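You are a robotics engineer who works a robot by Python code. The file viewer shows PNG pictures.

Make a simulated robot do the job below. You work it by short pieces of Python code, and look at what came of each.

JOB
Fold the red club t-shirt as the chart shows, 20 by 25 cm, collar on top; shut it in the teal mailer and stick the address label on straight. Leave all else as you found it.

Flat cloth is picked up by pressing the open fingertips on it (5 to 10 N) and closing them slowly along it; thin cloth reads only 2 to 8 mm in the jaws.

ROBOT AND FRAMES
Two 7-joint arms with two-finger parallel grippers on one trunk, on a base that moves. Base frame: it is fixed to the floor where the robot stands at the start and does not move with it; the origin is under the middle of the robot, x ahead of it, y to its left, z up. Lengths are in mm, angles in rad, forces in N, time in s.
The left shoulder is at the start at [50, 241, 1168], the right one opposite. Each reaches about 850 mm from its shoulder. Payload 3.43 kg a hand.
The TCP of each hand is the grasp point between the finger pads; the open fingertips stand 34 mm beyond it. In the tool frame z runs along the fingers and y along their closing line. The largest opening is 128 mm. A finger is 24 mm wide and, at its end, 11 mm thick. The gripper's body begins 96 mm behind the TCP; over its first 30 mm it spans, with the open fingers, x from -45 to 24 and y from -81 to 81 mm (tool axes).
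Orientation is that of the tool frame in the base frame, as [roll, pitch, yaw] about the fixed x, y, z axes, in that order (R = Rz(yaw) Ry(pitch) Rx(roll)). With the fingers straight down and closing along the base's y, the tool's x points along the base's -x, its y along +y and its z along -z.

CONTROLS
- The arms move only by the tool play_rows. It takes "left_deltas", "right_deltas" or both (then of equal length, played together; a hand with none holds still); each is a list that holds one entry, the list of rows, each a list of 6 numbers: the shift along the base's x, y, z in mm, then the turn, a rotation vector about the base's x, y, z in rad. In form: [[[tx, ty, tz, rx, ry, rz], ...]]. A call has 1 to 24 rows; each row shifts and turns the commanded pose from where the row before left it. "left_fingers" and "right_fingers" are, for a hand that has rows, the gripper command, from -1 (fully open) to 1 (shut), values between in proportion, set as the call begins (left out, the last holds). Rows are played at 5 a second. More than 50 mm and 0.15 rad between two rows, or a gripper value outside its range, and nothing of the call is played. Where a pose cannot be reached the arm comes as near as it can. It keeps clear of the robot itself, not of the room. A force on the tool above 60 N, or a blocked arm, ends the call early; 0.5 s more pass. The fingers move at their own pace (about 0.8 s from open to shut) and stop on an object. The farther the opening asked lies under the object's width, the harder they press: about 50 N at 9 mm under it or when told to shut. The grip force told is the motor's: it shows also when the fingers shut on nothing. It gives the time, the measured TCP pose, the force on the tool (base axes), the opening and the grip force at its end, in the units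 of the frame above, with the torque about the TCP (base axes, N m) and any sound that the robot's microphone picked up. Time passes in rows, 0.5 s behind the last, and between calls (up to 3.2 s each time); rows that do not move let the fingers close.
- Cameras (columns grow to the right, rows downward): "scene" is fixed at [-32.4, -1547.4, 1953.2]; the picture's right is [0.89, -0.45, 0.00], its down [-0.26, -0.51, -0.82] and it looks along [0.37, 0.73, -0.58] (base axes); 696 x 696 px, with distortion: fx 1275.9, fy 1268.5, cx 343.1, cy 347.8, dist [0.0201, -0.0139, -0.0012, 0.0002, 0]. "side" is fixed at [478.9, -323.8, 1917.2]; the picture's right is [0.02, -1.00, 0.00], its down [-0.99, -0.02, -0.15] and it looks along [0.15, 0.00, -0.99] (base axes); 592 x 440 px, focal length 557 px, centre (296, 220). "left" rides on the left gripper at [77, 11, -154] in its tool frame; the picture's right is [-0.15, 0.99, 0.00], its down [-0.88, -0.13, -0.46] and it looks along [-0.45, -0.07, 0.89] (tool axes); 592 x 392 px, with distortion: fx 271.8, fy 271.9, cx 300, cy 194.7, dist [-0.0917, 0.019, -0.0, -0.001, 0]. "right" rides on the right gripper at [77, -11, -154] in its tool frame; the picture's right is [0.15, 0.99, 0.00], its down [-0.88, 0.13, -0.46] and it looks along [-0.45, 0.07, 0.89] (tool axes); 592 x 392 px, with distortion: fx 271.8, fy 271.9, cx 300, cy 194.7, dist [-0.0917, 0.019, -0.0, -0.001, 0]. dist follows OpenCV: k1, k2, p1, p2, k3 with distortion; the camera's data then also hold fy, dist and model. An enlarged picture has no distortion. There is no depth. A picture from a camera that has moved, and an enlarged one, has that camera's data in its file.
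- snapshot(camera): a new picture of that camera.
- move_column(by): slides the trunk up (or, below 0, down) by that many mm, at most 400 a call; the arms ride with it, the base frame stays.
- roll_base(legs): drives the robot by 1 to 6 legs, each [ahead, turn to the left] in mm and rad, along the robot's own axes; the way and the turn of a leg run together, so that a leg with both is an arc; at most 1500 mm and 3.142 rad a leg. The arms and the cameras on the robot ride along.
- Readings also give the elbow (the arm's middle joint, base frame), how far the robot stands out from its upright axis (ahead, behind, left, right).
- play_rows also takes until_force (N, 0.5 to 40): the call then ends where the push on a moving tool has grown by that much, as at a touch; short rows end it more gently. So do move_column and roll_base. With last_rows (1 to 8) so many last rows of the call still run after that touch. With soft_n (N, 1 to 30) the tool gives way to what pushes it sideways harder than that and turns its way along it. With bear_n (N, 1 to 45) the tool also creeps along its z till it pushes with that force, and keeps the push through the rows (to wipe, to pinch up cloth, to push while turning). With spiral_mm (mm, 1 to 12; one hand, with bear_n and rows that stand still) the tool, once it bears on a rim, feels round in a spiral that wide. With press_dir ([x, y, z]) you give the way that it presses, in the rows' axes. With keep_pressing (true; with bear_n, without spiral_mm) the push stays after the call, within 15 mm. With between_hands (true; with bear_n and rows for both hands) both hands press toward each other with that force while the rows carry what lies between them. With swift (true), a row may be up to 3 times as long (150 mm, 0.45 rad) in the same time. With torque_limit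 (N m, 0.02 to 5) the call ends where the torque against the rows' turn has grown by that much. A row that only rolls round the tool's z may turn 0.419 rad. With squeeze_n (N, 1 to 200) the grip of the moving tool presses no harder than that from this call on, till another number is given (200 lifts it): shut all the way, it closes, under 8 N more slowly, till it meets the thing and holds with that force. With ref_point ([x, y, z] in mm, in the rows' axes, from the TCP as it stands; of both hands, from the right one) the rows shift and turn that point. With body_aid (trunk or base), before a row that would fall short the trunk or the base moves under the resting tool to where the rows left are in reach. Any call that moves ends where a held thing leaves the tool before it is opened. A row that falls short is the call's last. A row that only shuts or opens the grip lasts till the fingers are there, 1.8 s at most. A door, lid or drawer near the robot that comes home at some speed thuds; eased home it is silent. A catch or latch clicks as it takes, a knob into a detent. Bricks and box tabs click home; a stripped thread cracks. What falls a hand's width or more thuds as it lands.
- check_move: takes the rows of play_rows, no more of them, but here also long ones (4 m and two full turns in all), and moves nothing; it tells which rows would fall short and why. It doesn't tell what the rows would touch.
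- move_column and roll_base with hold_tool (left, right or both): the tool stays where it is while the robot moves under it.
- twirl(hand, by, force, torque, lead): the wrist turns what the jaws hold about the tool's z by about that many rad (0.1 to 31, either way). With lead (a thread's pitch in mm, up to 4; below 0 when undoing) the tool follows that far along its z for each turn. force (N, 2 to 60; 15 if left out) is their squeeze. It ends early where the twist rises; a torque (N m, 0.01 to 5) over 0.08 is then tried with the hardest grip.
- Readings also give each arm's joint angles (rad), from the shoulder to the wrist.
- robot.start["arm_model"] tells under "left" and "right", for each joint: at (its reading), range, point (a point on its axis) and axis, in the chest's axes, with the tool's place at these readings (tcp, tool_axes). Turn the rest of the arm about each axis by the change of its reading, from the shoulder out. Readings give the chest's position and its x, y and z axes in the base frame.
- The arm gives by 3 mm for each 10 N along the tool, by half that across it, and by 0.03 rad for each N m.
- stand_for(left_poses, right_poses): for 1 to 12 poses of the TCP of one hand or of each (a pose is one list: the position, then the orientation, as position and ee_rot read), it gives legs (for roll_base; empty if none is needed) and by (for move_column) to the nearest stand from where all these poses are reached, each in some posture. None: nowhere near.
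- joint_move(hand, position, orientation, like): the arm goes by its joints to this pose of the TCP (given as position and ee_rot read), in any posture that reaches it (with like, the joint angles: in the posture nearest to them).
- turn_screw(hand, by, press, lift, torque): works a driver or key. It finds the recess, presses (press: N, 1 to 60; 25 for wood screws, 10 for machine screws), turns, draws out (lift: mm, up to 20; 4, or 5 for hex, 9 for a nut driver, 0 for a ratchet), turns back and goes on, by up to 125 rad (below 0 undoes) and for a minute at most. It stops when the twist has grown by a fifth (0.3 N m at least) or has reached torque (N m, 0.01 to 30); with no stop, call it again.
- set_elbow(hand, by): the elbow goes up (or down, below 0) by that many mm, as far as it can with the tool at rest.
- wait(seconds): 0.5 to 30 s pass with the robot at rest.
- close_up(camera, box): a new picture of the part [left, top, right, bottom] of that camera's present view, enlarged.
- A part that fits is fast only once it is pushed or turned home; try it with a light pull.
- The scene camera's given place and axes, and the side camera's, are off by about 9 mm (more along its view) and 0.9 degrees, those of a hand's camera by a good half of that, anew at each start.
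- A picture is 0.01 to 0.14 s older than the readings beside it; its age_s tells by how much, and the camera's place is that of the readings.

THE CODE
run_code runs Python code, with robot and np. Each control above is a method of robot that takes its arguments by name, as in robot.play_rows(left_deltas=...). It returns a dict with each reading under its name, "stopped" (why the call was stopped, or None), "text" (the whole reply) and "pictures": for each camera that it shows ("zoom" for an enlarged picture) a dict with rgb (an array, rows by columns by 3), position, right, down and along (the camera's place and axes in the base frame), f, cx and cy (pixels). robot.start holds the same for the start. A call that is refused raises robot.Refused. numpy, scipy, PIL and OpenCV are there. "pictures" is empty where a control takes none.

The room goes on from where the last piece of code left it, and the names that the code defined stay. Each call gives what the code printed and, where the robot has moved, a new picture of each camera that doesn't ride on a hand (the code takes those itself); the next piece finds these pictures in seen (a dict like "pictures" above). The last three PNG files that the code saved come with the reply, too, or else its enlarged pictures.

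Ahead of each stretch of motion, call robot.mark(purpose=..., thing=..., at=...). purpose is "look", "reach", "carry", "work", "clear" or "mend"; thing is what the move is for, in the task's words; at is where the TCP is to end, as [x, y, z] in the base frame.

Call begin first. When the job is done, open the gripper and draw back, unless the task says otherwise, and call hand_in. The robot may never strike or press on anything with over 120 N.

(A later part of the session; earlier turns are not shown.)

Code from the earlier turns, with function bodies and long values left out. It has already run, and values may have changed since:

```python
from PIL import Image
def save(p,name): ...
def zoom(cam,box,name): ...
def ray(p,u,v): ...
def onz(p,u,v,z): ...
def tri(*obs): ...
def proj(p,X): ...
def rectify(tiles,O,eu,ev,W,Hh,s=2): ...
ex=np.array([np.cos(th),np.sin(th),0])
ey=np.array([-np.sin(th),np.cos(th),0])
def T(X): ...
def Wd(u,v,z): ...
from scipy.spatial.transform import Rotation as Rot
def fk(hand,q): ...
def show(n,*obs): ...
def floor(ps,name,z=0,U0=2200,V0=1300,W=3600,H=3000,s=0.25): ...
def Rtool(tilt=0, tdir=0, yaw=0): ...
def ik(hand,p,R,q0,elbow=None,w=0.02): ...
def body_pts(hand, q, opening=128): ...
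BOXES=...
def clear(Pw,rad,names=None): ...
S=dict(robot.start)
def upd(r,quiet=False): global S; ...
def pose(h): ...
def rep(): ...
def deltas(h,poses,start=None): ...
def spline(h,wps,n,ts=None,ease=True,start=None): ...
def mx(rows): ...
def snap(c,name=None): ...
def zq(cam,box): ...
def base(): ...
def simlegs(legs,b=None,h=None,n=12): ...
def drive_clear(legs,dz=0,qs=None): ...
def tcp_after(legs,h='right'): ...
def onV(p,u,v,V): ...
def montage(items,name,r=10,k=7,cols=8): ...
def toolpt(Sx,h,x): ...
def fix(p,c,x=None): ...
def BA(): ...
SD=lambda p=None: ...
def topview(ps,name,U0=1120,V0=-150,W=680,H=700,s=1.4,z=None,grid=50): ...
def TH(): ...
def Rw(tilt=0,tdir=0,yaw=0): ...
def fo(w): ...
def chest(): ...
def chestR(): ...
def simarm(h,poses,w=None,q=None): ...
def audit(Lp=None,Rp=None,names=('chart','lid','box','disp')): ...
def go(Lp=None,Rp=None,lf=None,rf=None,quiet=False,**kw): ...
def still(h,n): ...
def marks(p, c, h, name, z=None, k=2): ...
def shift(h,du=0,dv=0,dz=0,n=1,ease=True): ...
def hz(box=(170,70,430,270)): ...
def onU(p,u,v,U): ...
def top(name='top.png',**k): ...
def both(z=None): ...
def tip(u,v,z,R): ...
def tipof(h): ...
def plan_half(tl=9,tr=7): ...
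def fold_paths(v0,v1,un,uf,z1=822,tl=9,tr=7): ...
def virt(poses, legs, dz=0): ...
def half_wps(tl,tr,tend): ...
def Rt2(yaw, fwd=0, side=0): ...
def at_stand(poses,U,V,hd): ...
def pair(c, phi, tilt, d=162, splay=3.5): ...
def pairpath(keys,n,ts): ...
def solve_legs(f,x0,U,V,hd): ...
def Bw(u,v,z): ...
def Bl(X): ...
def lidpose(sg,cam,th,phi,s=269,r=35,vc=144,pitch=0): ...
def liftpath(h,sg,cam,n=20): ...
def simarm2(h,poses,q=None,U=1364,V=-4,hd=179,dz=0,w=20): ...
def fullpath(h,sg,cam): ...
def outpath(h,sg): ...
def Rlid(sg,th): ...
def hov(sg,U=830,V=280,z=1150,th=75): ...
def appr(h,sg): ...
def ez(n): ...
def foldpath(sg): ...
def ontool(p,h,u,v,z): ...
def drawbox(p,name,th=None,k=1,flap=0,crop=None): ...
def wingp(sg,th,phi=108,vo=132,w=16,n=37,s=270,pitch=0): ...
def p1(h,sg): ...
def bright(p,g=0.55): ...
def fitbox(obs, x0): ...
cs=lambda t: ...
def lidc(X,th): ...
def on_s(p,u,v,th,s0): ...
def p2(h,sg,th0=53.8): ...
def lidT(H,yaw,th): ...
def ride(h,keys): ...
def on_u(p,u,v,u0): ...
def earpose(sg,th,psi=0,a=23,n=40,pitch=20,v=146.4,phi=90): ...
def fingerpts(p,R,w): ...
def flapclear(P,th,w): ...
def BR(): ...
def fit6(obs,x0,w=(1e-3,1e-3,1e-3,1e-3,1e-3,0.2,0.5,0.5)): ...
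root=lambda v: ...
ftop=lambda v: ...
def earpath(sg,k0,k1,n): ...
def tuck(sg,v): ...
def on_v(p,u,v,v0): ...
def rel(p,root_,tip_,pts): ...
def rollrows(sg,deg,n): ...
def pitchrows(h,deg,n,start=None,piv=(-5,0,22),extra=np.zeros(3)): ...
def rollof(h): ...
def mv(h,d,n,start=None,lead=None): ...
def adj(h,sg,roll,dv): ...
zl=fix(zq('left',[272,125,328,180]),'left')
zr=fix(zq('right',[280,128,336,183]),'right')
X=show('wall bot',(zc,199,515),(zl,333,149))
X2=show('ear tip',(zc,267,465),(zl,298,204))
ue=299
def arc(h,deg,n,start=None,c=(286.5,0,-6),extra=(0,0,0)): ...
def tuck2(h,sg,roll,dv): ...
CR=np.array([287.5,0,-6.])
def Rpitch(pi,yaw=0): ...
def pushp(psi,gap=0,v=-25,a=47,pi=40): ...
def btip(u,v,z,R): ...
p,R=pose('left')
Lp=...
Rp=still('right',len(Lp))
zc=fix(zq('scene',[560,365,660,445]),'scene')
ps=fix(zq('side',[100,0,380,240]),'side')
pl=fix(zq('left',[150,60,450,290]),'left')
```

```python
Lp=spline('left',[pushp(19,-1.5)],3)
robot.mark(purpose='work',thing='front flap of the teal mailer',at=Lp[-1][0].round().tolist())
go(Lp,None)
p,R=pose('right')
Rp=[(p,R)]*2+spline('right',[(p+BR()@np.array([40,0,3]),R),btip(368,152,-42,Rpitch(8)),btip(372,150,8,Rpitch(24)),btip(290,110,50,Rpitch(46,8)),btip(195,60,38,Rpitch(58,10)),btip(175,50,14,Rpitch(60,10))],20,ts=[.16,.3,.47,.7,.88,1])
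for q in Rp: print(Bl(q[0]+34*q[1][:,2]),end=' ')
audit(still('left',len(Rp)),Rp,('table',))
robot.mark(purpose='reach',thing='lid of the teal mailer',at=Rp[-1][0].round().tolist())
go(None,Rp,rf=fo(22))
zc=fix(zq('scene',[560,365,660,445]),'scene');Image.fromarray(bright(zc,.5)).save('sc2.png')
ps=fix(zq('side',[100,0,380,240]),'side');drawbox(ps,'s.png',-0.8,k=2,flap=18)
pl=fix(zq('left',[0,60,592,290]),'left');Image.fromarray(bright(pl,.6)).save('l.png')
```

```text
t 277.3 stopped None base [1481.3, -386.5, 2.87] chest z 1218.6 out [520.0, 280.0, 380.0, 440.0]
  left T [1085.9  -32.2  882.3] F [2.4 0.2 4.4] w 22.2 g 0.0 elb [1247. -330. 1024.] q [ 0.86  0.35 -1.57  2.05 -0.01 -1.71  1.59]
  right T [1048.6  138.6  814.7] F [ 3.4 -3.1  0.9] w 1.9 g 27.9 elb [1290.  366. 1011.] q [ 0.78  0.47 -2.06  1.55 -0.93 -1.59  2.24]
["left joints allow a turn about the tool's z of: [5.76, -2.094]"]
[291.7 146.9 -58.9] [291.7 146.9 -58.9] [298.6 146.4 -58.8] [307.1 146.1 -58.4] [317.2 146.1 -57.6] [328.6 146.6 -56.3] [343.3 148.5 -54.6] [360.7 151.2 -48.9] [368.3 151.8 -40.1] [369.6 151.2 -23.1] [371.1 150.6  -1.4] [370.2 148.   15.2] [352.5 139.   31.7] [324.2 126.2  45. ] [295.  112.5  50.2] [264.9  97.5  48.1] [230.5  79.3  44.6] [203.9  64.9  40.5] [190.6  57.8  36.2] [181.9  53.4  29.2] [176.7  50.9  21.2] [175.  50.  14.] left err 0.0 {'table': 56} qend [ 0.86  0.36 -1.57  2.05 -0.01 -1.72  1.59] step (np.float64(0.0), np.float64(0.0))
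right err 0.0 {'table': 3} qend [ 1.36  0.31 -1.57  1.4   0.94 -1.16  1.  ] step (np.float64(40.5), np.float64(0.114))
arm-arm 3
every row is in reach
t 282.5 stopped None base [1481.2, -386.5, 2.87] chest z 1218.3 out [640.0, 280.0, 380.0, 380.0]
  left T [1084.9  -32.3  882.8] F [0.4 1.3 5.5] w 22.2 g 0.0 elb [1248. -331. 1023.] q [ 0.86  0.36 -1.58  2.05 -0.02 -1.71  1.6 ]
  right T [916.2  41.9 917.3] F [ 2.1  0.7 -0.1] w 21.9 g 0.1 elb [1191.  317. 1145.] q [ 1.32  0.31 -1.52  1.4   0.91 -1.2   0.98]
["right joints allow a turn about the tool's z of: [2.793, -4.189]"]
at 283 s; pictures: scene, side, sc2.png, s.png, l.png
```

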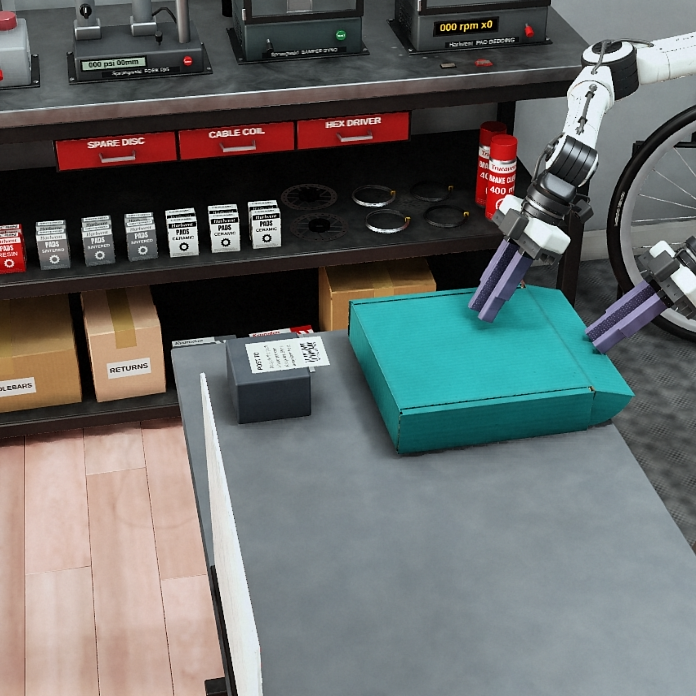

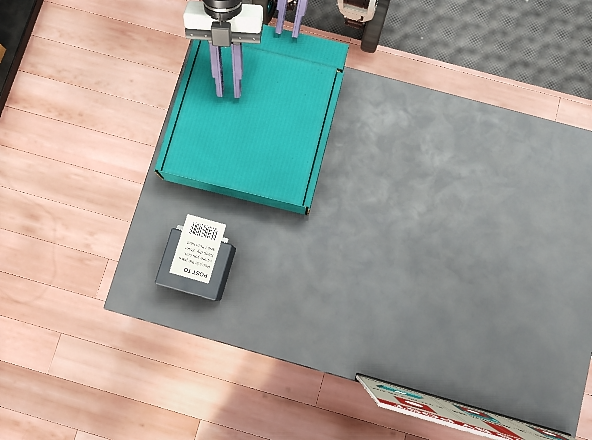

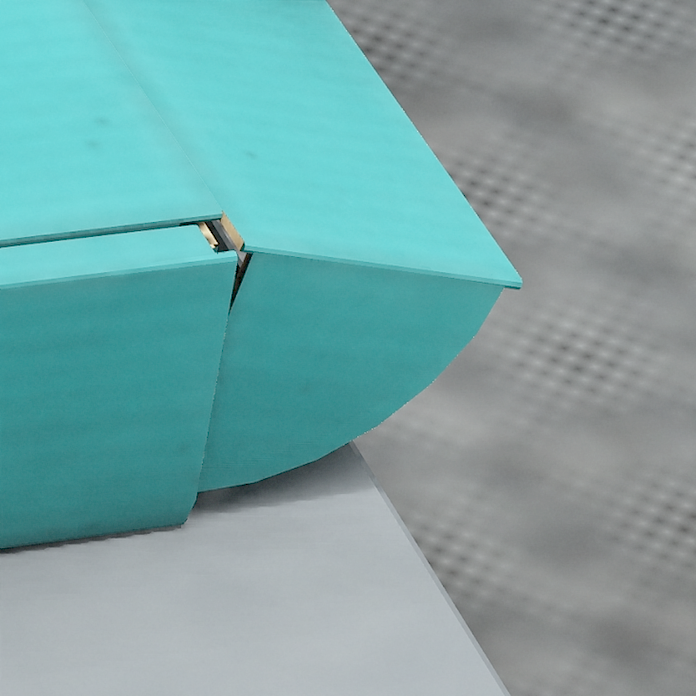

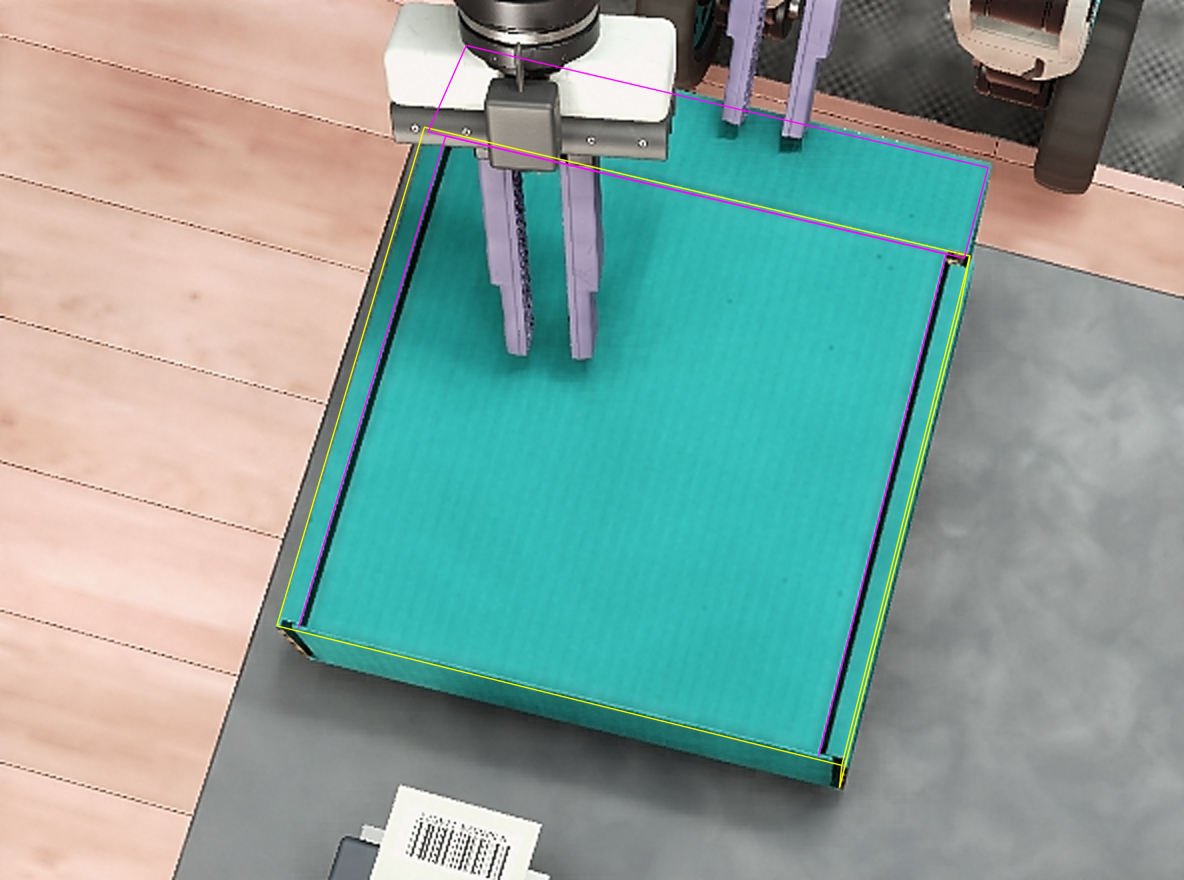

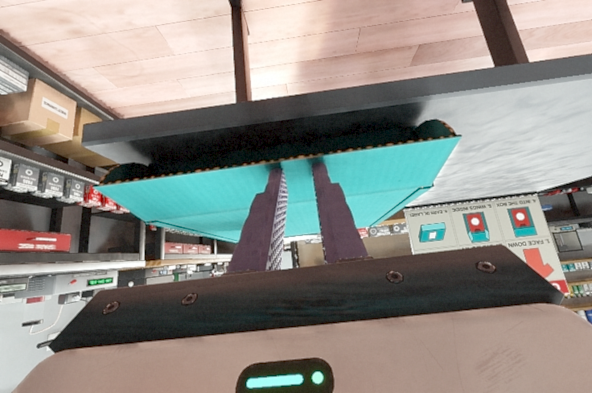

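```python
robot.mark(purpose='work',thing='lid of the teal mailer',at=(pose('right')[0]+[0,0,-12]).round().tolist())
go(None,still('right',6),bear_n=18,press_dir=[0,0,-1],keep_pressing=True)
print(S['text'].split('\n')[-3:])
Lp=[pushp(19+46*s,-1.5,a=46) for s in ez(10)]
audit(Lp,still('right',10),('table',))
zc=fix(zq('scene',[560,365,660,445]),'scene');Image.fromarray(bright(zc,.5)).save('sc2.png')
```

```text
t 283.9 stopped None base [1481.3, -386.5, 2.87] chest z 1218.4 out [640.0, 280.0, 380.0, 380.0]
  left T [1085.2  -32.5  883.3] F [-0.3  0.7  5.6] w 22.2 g 0.0 elb [1248. -331. 1024.] q [ 0.86  0.36 -1.58  2.05 -0.02 -1.71  1.6 ]
  right T [915.2  42.3 905.1] F [ 2.9  2.6 16.7] w 21.8 g 0.1 elb [1193.  317. 1137.] q [ 1.29  0.31 -1.52  1.39  0.87 -1.16  0.99]
["right joints allow a turn about the tool's z of: [2.793, -4.363]"]
['stands out: [640.0, 280.0, 380.0, 380.0]', 'chest position: [1480.1, -387.7, 1218.4]', 'chest axes: [[-0.9641, 0.2655, 0.0021], [-0.2655, -0.9641, 0.0002], [0.0021, -0.0004, 1.0]]']
left err 0.0 {'table': 22} qend [ 0.85  0.36 -1.59  1.91 -0.03 -1.58  1.61] step (np.float64(6.1), np.float64(0.01))
right err 0.0 {'table': 72} qend [ 1.3   0.31 -1.52  1.39  0.87 -1.16  0.99] step (np.float64(0.0), np.float64(0.0))
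arm-arm 46
every row is in reach
at 284 s; pictures: scene, side, sc2.png
```

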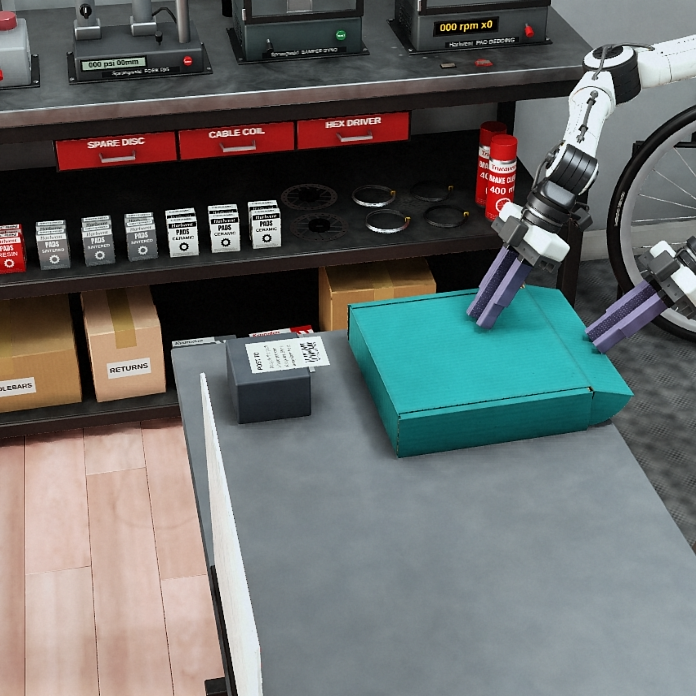

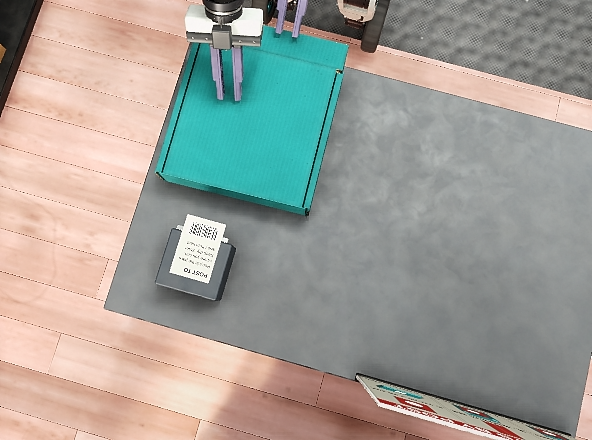

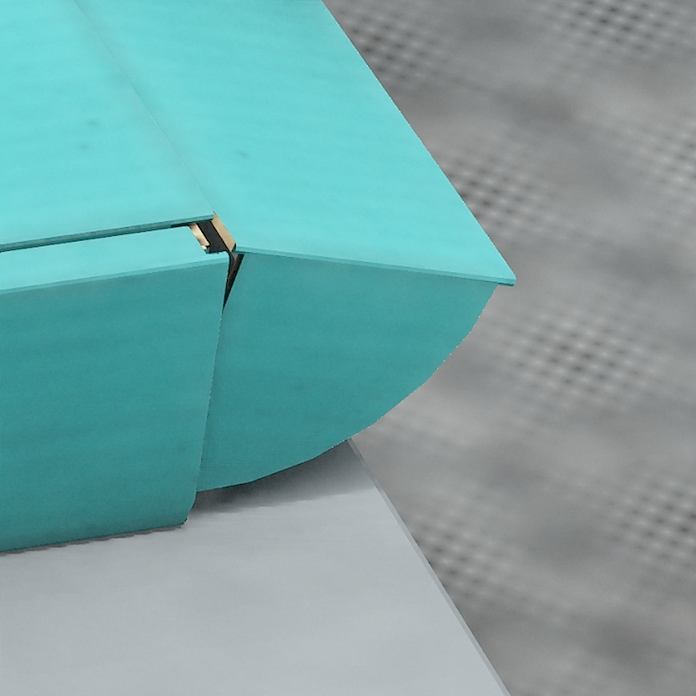

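```python
print(on_v(zc,236,251,-148.5),on_v(zc,514,285,-148.5),on_v(zc,227,261,-151.6),Bl(pose('left')[0]+34*pose('left')[1][:,2]))
CR=np.array([284.5,0,-6.])
Lp=[pushp(19+66*s,0,a=48-3*s) for s in ez(14)]
print([Bl(q[0]+34*q[1][:,2]) for q in Lp[::3]+Lp[-1:]])
audit(Lp,still('right',len(Lp)),('table',))
robot.mark(purpose='work',thing='front flap of the teal mailer',at=Lp[-1][0].round().tolist())
go(Lp,None,until_force=22)
zc=fix(zq('scene',[540,355,650,455]),'scene');Image.fromarray(bright(zc,.5)).save('sc2.png')
pl=fix(zq('left',[0,60,592,290]),'left');Image.fromarray(bright(pl,.6)).save('l.png')
```

```text
[ 286.2 -148.5   -8.4] [ 350.2 -148.5  -28. ] [ 282.9 -151.6   -8.2] [333.7 -24.4 -12.6]
[array([331.3, -25. , -17.9]), array([325.6, -25. , -29.8]), array([314.6, -25. , -41.5]), array([305.8, -25. , -46.8]), array([298.1, -25. , -49.7]), array([296.2, -25. , -50.1])]
left err 0.0 {'table': 19} qend [ 0.86  0.36 -1.58  1.87 -0.02 -1.54  1.6 ] step (np.float64(5.7), np.float64(0.01))
right err 0.0 {'table': 72} qend [ 1.3   0.31 -1.52  1.39  0.87 -1.16  0.99] step (np.float64(0.0), np.float64(0.0))
arm-arm 40
every row is in reach
t 287.2 stopped None base [1481.2, -386.4, 2.87] chest z 1219.0 out [650.0, 280.0, 380.0, 380.0]
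  left T [1053.6  -32.3  844.9] F [ 8.6 -0.1  5.1] w 22.2 g 0.1 elb [1249. -330. 1022.] q [ 0.85  0.35 -1.58  1.88 -0.02 -1.54  1.6 ]
  right T [913.5  41.9 905.2] F [-1.   1.8 16.3] w 21.8 g 0.1 elb [1193.  318. 1136.] q [ 1.29  0.31 -1.52  1.39  0.86 -1.15  1.  ]
["left joints allow a turn about the tool's z of: [5.585, -2.094]"]
at 287 s; pictures: scene, side, sc2.png, l.png
```

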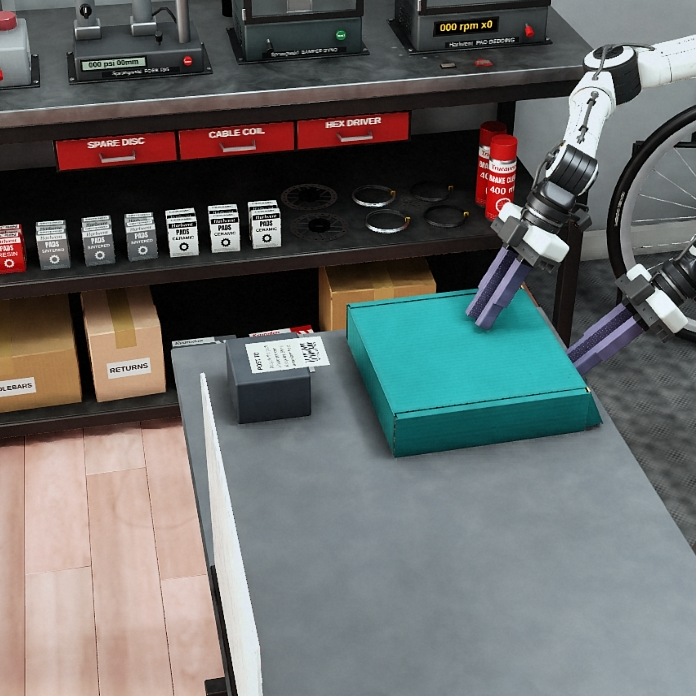

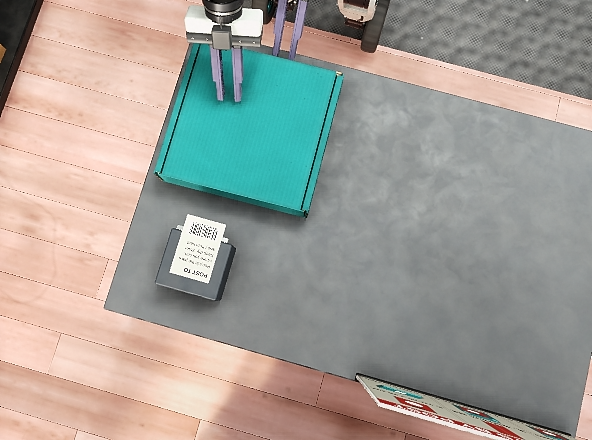

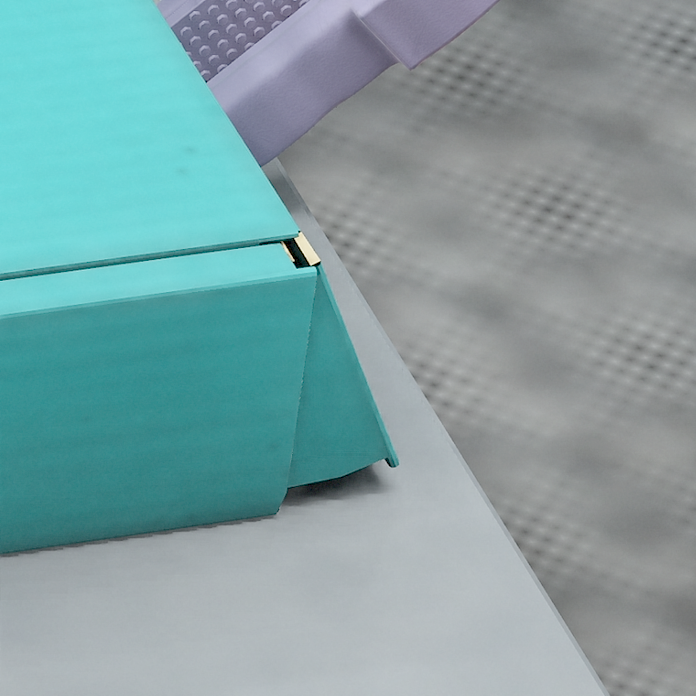

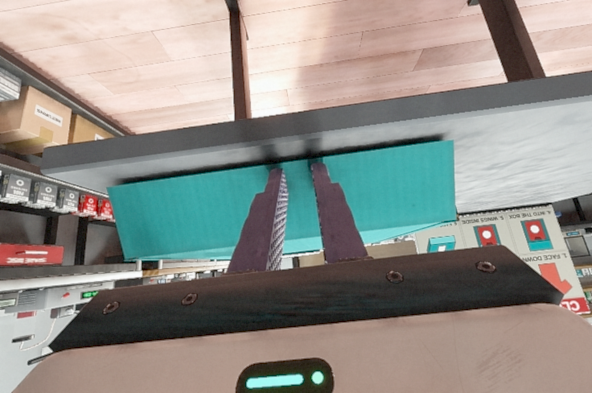

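```python
Lp=mv('left',(-27,0,-2),8)
robot.mark(purpose='work',thing='front flap of the teal mailer',at=Lp[-1][0].round().tolist())
r=go(Lp,None,until_force=12)
zc=fix(zq('scene',[530,355,640,455]),'scene');Image.fromarray(bright(zc,.5)).save('sc2.png')
pl=fix(zq('left',[0,60,592,290]),'left');Image.fromarray(bright(pl,.6)).save('l.png')
```

```text
t 289.2 stopped None base [1481.3, -386.5, 2.87] chest z 1219.1 out [650.0, 280.0, 380.0, 380.0]
  left T [1028.   -33.2  841. ] F [11.6 -0.4  2.8] w 22.2 g 0.1 elb [1245. -328. 1027.] q [ 0.87  0.35 -1.55  1.8   0.02 -1.47  1.56]
  right T [912.5  40.8 905.1] F [-3.2  1.1 17.5] w 21.8 g 0.0 elb [1193.  317. 1136.] q [ 1.29  0.31 -1.52  1.39  0.85 -1.15  1.  ]
["left joints allow a turn about the tool's z of: [5.411, -2.094]"]
at 289 s; pictures: scene, side, sc2.png, l.png
```

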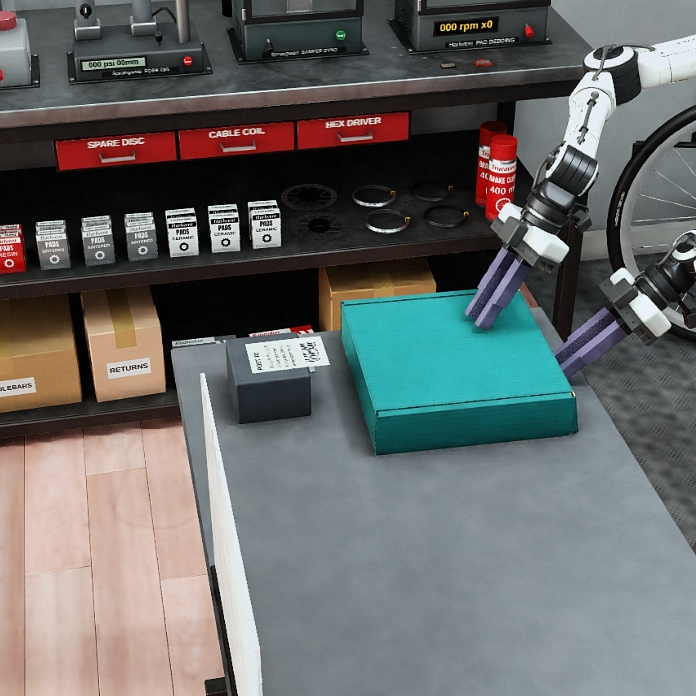

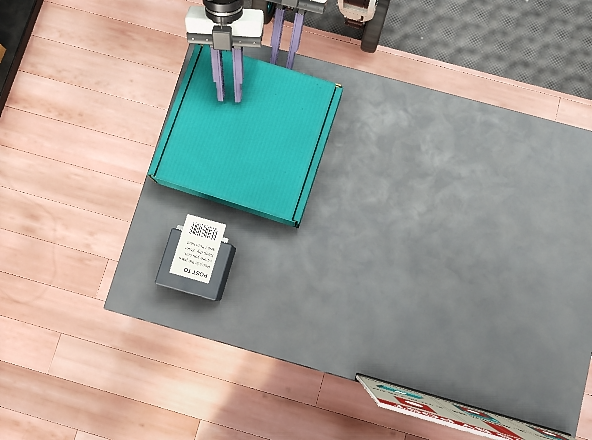

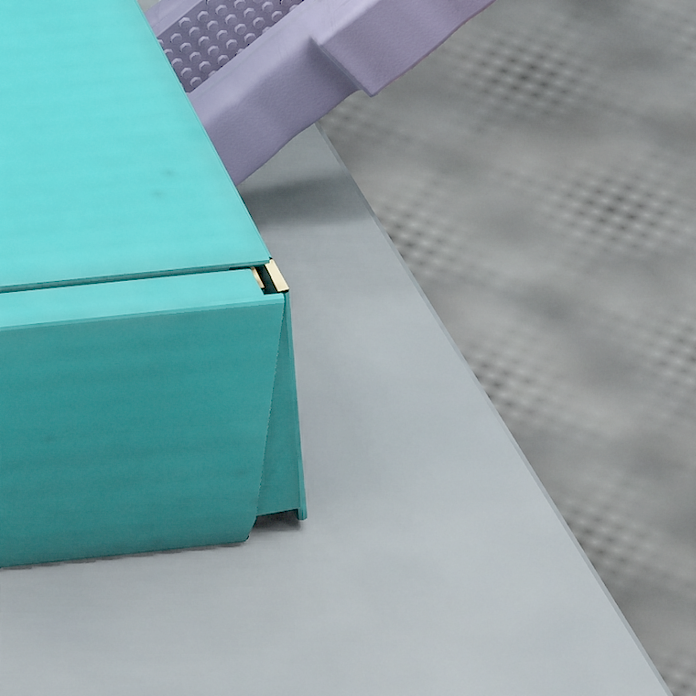

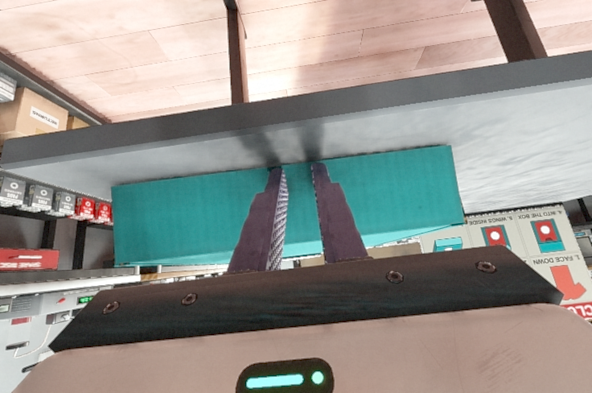

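```python
robot.mark(purpose='work',thing='front flap of the teal mailer',at=(pose('left')[0]+BR()@np.array([-14,0,0])).round().tolist())
go(None,still('right',5),bear_n=31,press_dir=[0,0,-1],keep_pressing=True)
Lp=mv('left',(-15,2,0),6)
r=go(Lp,None,until_force=11)
zc=fix(zq('scene',[530,355,640,455]),'scene');Image.fromarray(bright(zc,.5)).save('sc2.png')
pl=fix(zq('left',[0,60,592,290]),'left');Image.fromarray(bright(pl,.6)).save('l.png')
```

```text
t 290.4 stopped None base [1481.3, -386.5, 2.87] chest z 1219.2 out [650.0, 280.0, 380.0, 380.0]
  left T [1027.9  -33.4  842. ] F [10.6 -0.5  2.5] w 22.2 g 0.3 elb [1245. -328. 1027.] q [ 0.87  0.35 -1.55  1.8   0.02 -1.47  1.56]
  right T [912.7  40.8 904.7] F [-0.   2.9 31.3] w 21.8 g 0.1 elb [1194.  317. 1134.] q [ 1.28  0.31 -1.52  1.39  0.84 -1.15  1.  ]
["right joints allow a turn about the tool's z of: [2.793, -4.363]"]
t 292.1 stopped None base [1481.2, -386.5, 2.87] chest z 1219.4 out [650.0, 280.0, 370.0, 380.0]
  left T [1015.5  -30.3  840.6] F [14.5 -1.4  0.6] w 22.1 g 0.1 elb [1239. -323. 1032.] q [ 0.89  0.33 -1.55  1.75  0.05 -1.44  1.55]
  right T [910.7  40.6 904.7] F [-4.9  1.9 29.7] w 21.6 g 0.1 elb [1194.  316. 1134.] q [ 1.28  0.31 -1.52  1.39  0.83 -1.14  1.01]
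["left joints allow a turn about the tool's z of: [5.411, -2.094]"]
at 292 s; pictures: scene, side, sc2.png, l.png
```

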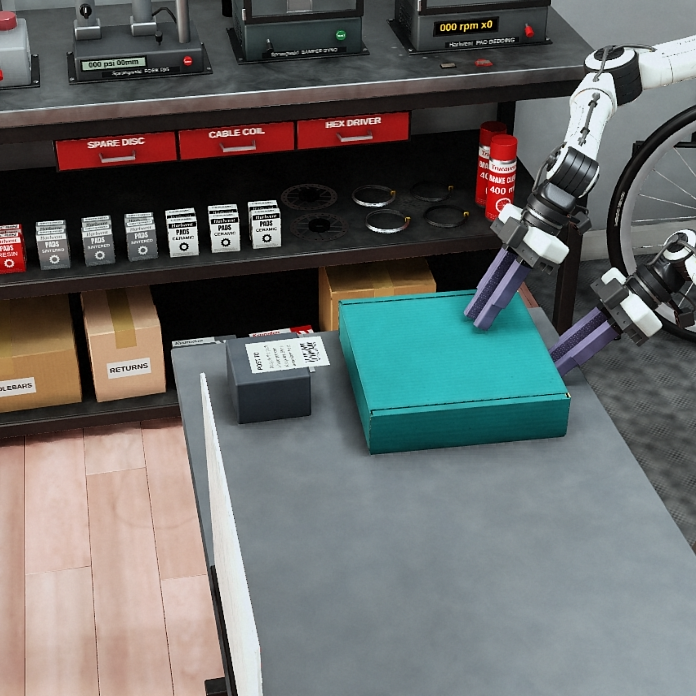

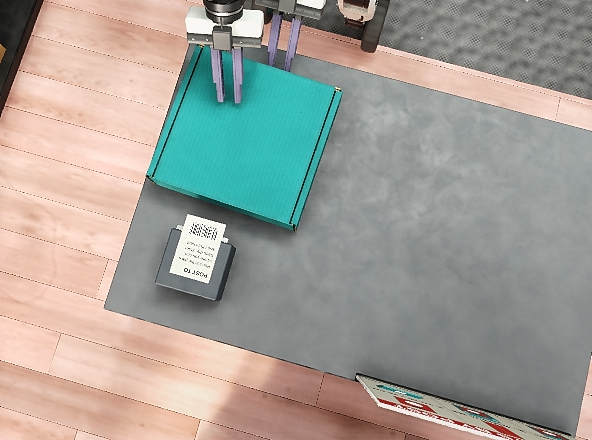

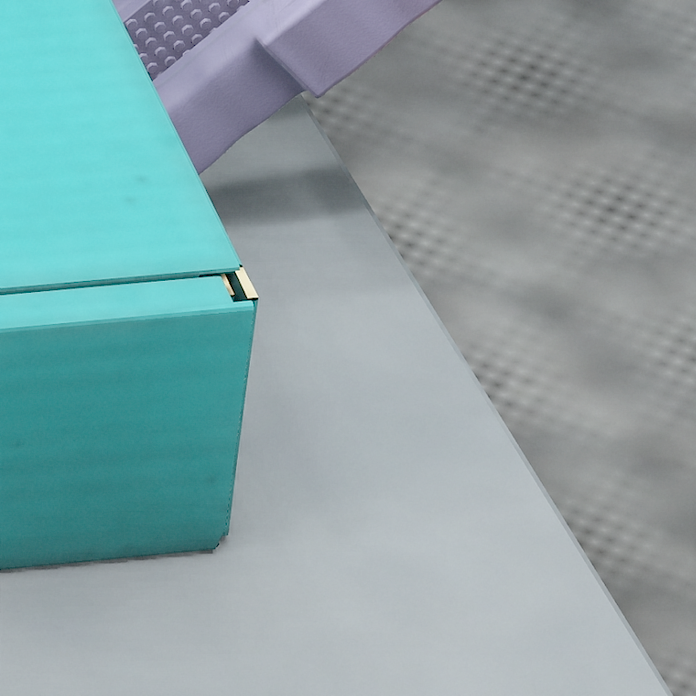

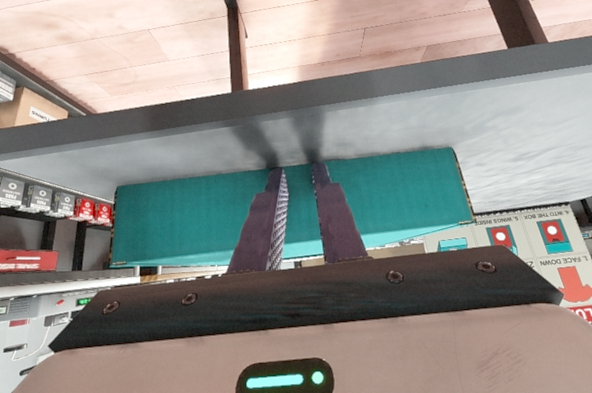

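```python
print(r['text'])
a=zq('left',[400,105,500,215]);b=zq('left',[80,145,180,255])
Lp=mv('left',(22,-4,8),4)
robot.mark(purpose='clear',thing='front flap of the teal mailer',at=Lp[-1][0].round().tolist())
r=go(Lp+Lp[-1:]*2,None)
c=zq('left',[380,95,480,205]);d=zq('left',[100,135,200,245])
Image.fromarray(np.vstack([np.hstack([bright(b),bright(a)]),np.hstack([bright(d),bright(c)])])).save('l.png')
zc=fix(zq('scene',[530,355,640,455]),'scene');Image.fromarray(bright(zc,.5)).save('sc2.png')
```

```text
time: 292.1
left_position: [975.6, -283.6, 840.6]
left_ee_rot: [3.136, 0.848, -0.255]
left_wrist_force: [13.7, -5.0, 0.6]
left_torque: [0.13, -0.34, -0.32]
left_width: 22.1
left_grasp_force: 0.1
left_joint angles: [0.892, 0.332, -1.552, 1.751, 0.054, -1.436, 1.553]
left_elbow: [1119.0, -623.0, 1032.0]
right_position: [891.9, -188.7, 904.7]
right_ee_rot: [-3.138, 0.572, -0.063]
right_wrist_force: [-4.3, 3.1, 29.7]
right_still pressing with: 31
right_torque: [0.01, 0.67, 0.19]
right_width: 21.6
right_grasp_force: 0.1
right_joint angles: [1.281, 0.307, -1.525, 1.386, 0.833, -1.14, 1.007]
right_elbow: [1235.0, 7.0, 1134.0]
left joints allow a turn about the tool's z of: [5.411, -2.094]
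trunk travel left (down, up): [-390.0, 11.0]
robot x, y, heading: [1481.2, -386.5, 2.87]
stands out: [650.0, 280.0, 370.0, 380.0]
chest position: [1481.4, -388.4, 1219.4]
chest axes: [[-0.9641, 0.2654, 0.0038], [-0.2654, -0.9641, -0.0002], [0.0036, -0.0012, 1.0]]
t 294.3 stopped None base [1481.2, -386.5, 2.87] chest z 1219.4 out [650.0, 280.0, 380.0, 380.0]
  left T [1027.6  -35.8  849.1] F [ 0.4 -0.1  0.7] w 22.2 g 0.0 elb [1244. -329. 1029.] q [ 0.88  0.35 -1.55  1.82  0.02 -1.49  1.57]
  right T [911.7  40.6 904.7] F [-1.1  2.6 31.4] w 21.6 g 0.1 elb [1194.  317. 1135.] q [ 1.28  0.31 -1.52  1.39  0.84 -1.15  1.01]
["left joints allow a turn about the tool's z of: [5.585, -2.094]"]
at 294 s; pictures: scene, side, l.png, sc2.png
```

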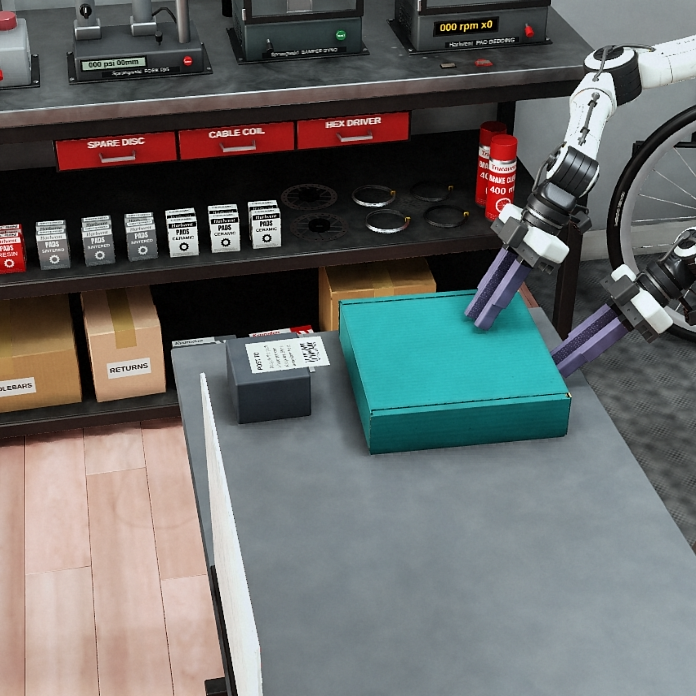

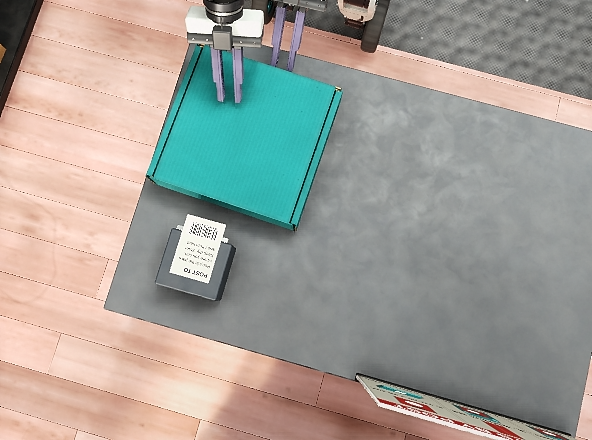

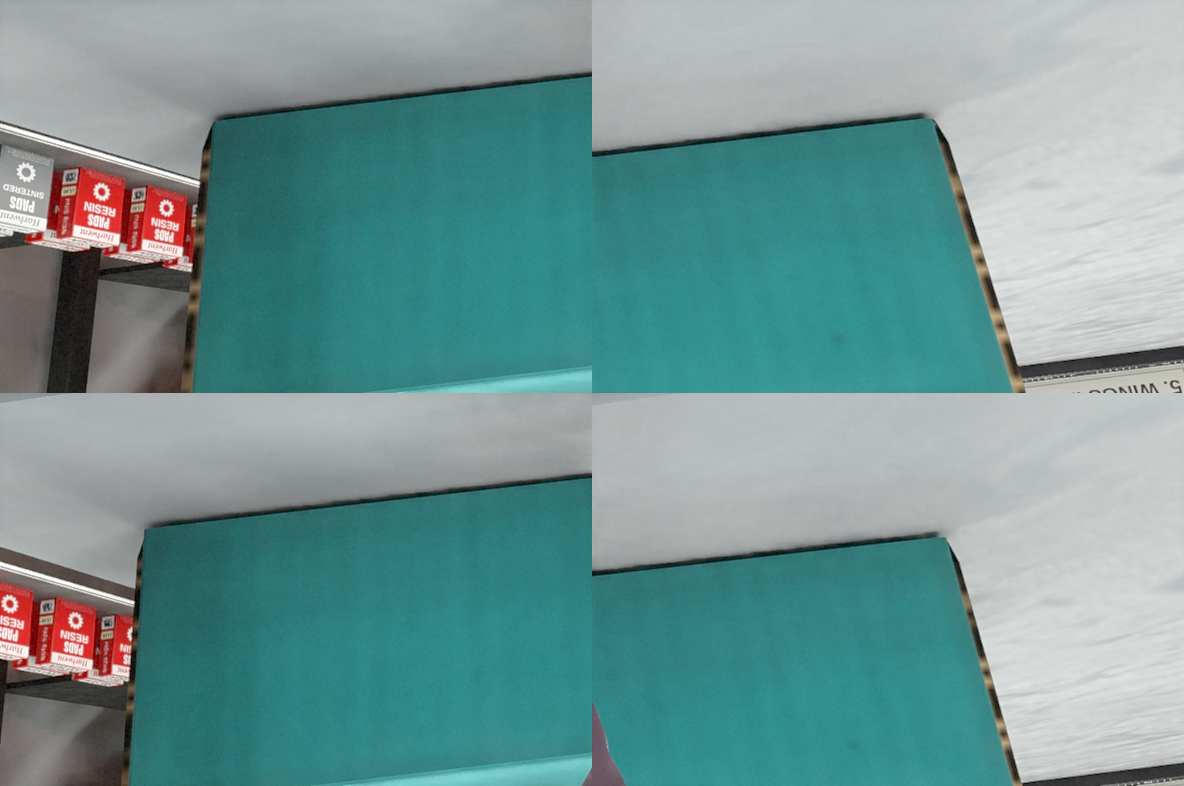

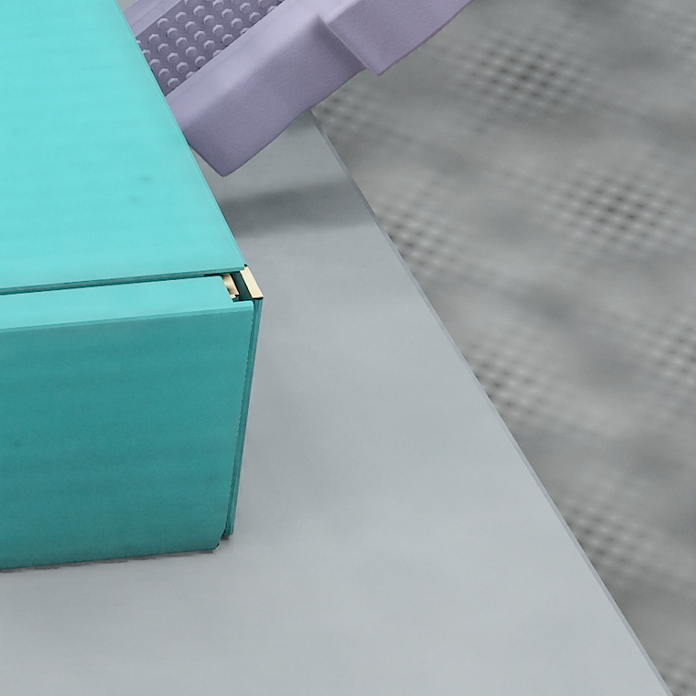

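```python
zd=fix(zq('scene',[222,315,352,430]),'scene');save(zd,'d.png')
ps=fix(zq('side',[120,20,370,320]),'side')
a=topview([ps],'top.png',U0=1020,V0=200,W=400,H=540,s=2,z=873)
pr=snap('right','r.png')
```

```text
at 294 s; pictures: d.png, top.png, r.png
```

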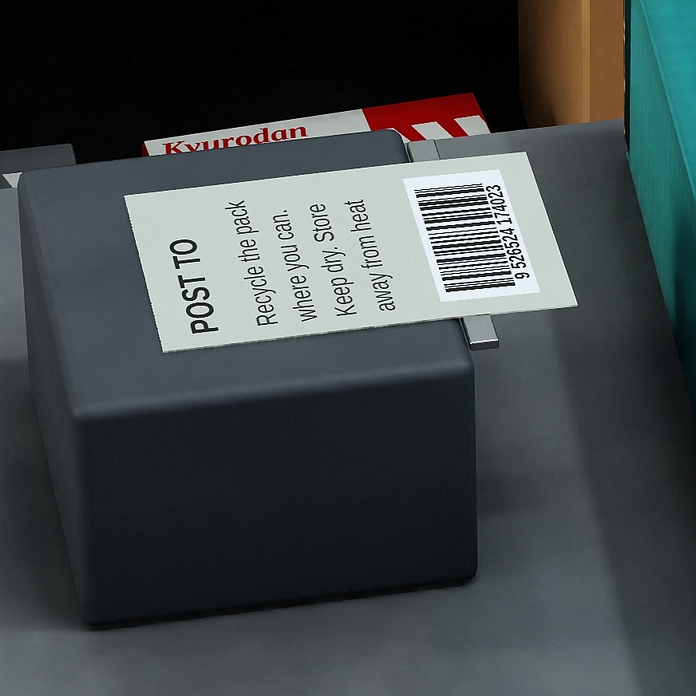

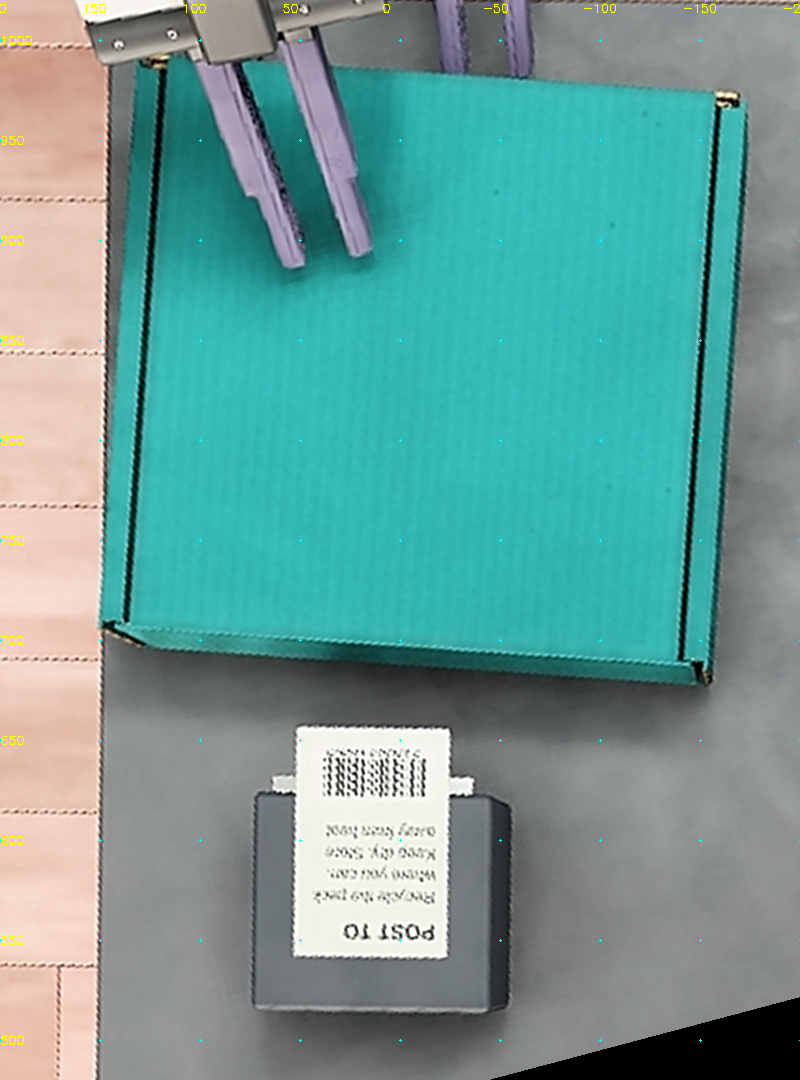

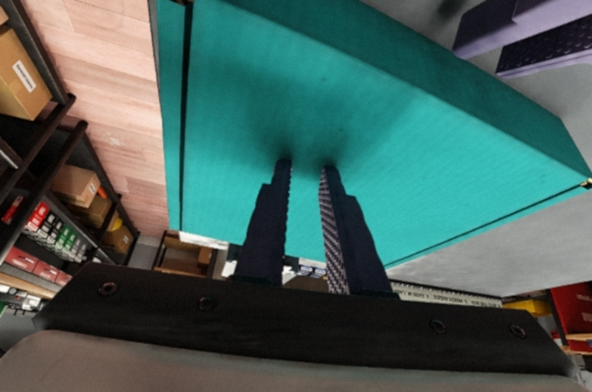

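```python
BX=dict(H=np.array([699.5,-3.5,874.3]),yaw=-3.7)
TB=np.array([ex,ey,[0,0,1.]]).T
def Rlab(pi,yaw=0):
    c,s=cs(pi);z=np.array([-c,0,-s]);x=np.array([0,1.,0])
    return TB@Rot.from_euler('z',yaw,degrees=True).as_matrix()@np.array([x,np.cross(z,x),z]).T
def Rdn(pi,yaw=0):
    c,s=cs(pi);z=np.array([-c,0,-s]);x=np.array([s,0,-c])
    return TB@Rot.from_euler('z',yaw,degrees=True).as_matrix()@np.array([x,np.cross(z,x),z]).T
BOXES['box']=([689,-175,790],[996,150,874])
Rp=spline('right',[(pose('right')[0]+[0,0,35],pose('right')[1]),tip(862,14,935,Rlab(42,0.3))],16,ts=[.15,1])
Lp=spline('left',[tip(1030,-110,880,Rdn(48,-8)),tip(1010,-215,945,Rdn(62,-35))],16)
audit(Lp,Rp,('box',))
qR=simarm('right',Rp)[-1][0];qL=simarm('left',Lp)[-1][0]
lay=lambda pi,z,u=180: btip(u,0,z,Rlab(pi,-3.7))
for Ub in (1371,1390):
    seq=[tip(700,14,933,Rlab(42)),tip(636,14,876,Rlab(42)),tip(612,14,940,Rlab(42)),tip(750,5,970,Rlab(42)),lay(42,70,160),lay(30,35,175),lay(20,12),lay(20,25,230)]
    o=simarm2('right',seq,q=qR,U=Ub);print(Ub,[round(x[1]) for x in o]);print(np.array([x[0] for x in o]).round(2))
    print(robot.check_move(right_deltas=[deltas('right',Rp[3::4]+at_stand(seq,Ub,-2,179))])['text'])
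    seq=[btip(110,-5,30,Rdn(62,-45)),btip(100,0,0,Rdn(62,-45)),btip(190,0,0,Rdn(62,-45))]
    o=simarm2('left',seq,q=qL,U=Ub);print(Ub,[round(x[1]) for x in o]);print(np.array([x[0] for x in o]).round(2))
```

```text
left err 0.0 {'box': 4} qend [ 1.26  1.09 -1.32  1.99  1.29 -1.14  0.31] step (np.float64(18.6), np.float64(0.065))
right err 0.0 {'box': 8} qend [ 1.56  0.17 -1.9   1.42  0.71 -1.1   0.02] step (np.float64(13.0), np.float64(0.137))
arm-arm 33
every row is in reach
1371 [0, 0, 0, 0, 0, 0, 0, 0]
[[ 1.56  0.17 -1.9   1.41  0.71 -1.1   0.02]
 [ 1.42  0.01 -1.92  0.95  0.74 -0.85 -0.13]
 [ 1.51  0.   -1.85  0.89  0.88 -0.88 -0.3 ]
 [ 1.62  0.21 -1.85  1.64  0.73 -1.27  0.09]
 [ 1.56  0.11 -1.87  1.91  0.67 -1.59  0.4 ]
 [ 1.45  0.01 -2.07  1.91  0.37 -1.72  0.61]
 [ 1.35 -0.08 -2.23  1.81  0.19 -1.83  0.72]
 [ 1.36 -0.16 -2.25  1.92  0.26 -1.99  0.8 ]]
right hand would fall short: row 9, 10, 11, 12 (row 9: the arm would meet the other arm; short by 50.0 mm and 0.017 rad; the last pose is in reach with the trunk moved by -200.0 mm; with body_aid the robot looks for a place from which the rows are in reach)
1371 [0, 0, 0]
[[ 1.28  0.49 -1.42  1.63  1.13 -1.14  0.39]
 [ 1.23  0.45 -1.44  1.55  1.1  -1.08  0.36]
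 [ 1.17  0.58 -1.46  1.93  0.95 -1.17  0.62]]
1390 [0, 0, 0, 0, 0, 0, 0, 0]
[[ 1.55  0.14 -1.89  1.31  0.74 -1.05 -0.03]
 [ 1.39 -0.04 -1.9   0.8   0.79 -0.8  -0.23]
 [ 1.48 -0.06 -1.83  0.72  0.93 -0.83 -0.42]
 [ 1.6   0.2  -1.83  1.56  0.73 -1.23  0.04]
 [ 1.55  0.12 -1.86  1.85  0.66 -1.55  0.35]
 [ 1.44  0.03 -2.05  1.86  0.35 -1.67  0.55]
 [ 1.34 -0.05 -2.2   1.77  0.16 -1.77  0.68]
 [ 1.32 -0.09 -2.19  1.89  0.17 -1.94  0.7 ]]
right hand would fall short: row 9, 10, 11, 12 (row 9: the arm would meet the other arm; short by 32.0 mm and 0.017 rad; the last pose is in reach with the trunk moved by -200.0 mm; with body_aid the robot looks for a place from which the rows are in reach)
1390 [0, 0, 0]
[[ 1.29  0.46 -1.41  1.54  1.16 -1.12  0.33]
 [ 1.25  0.42 -1.44  1.46  1.14 -1.07  0.29]
 [ 1.19  0.56 -1.46  1.85  0.98 -1.15  0.56]]
at 294 s; pictures: scene, side
```

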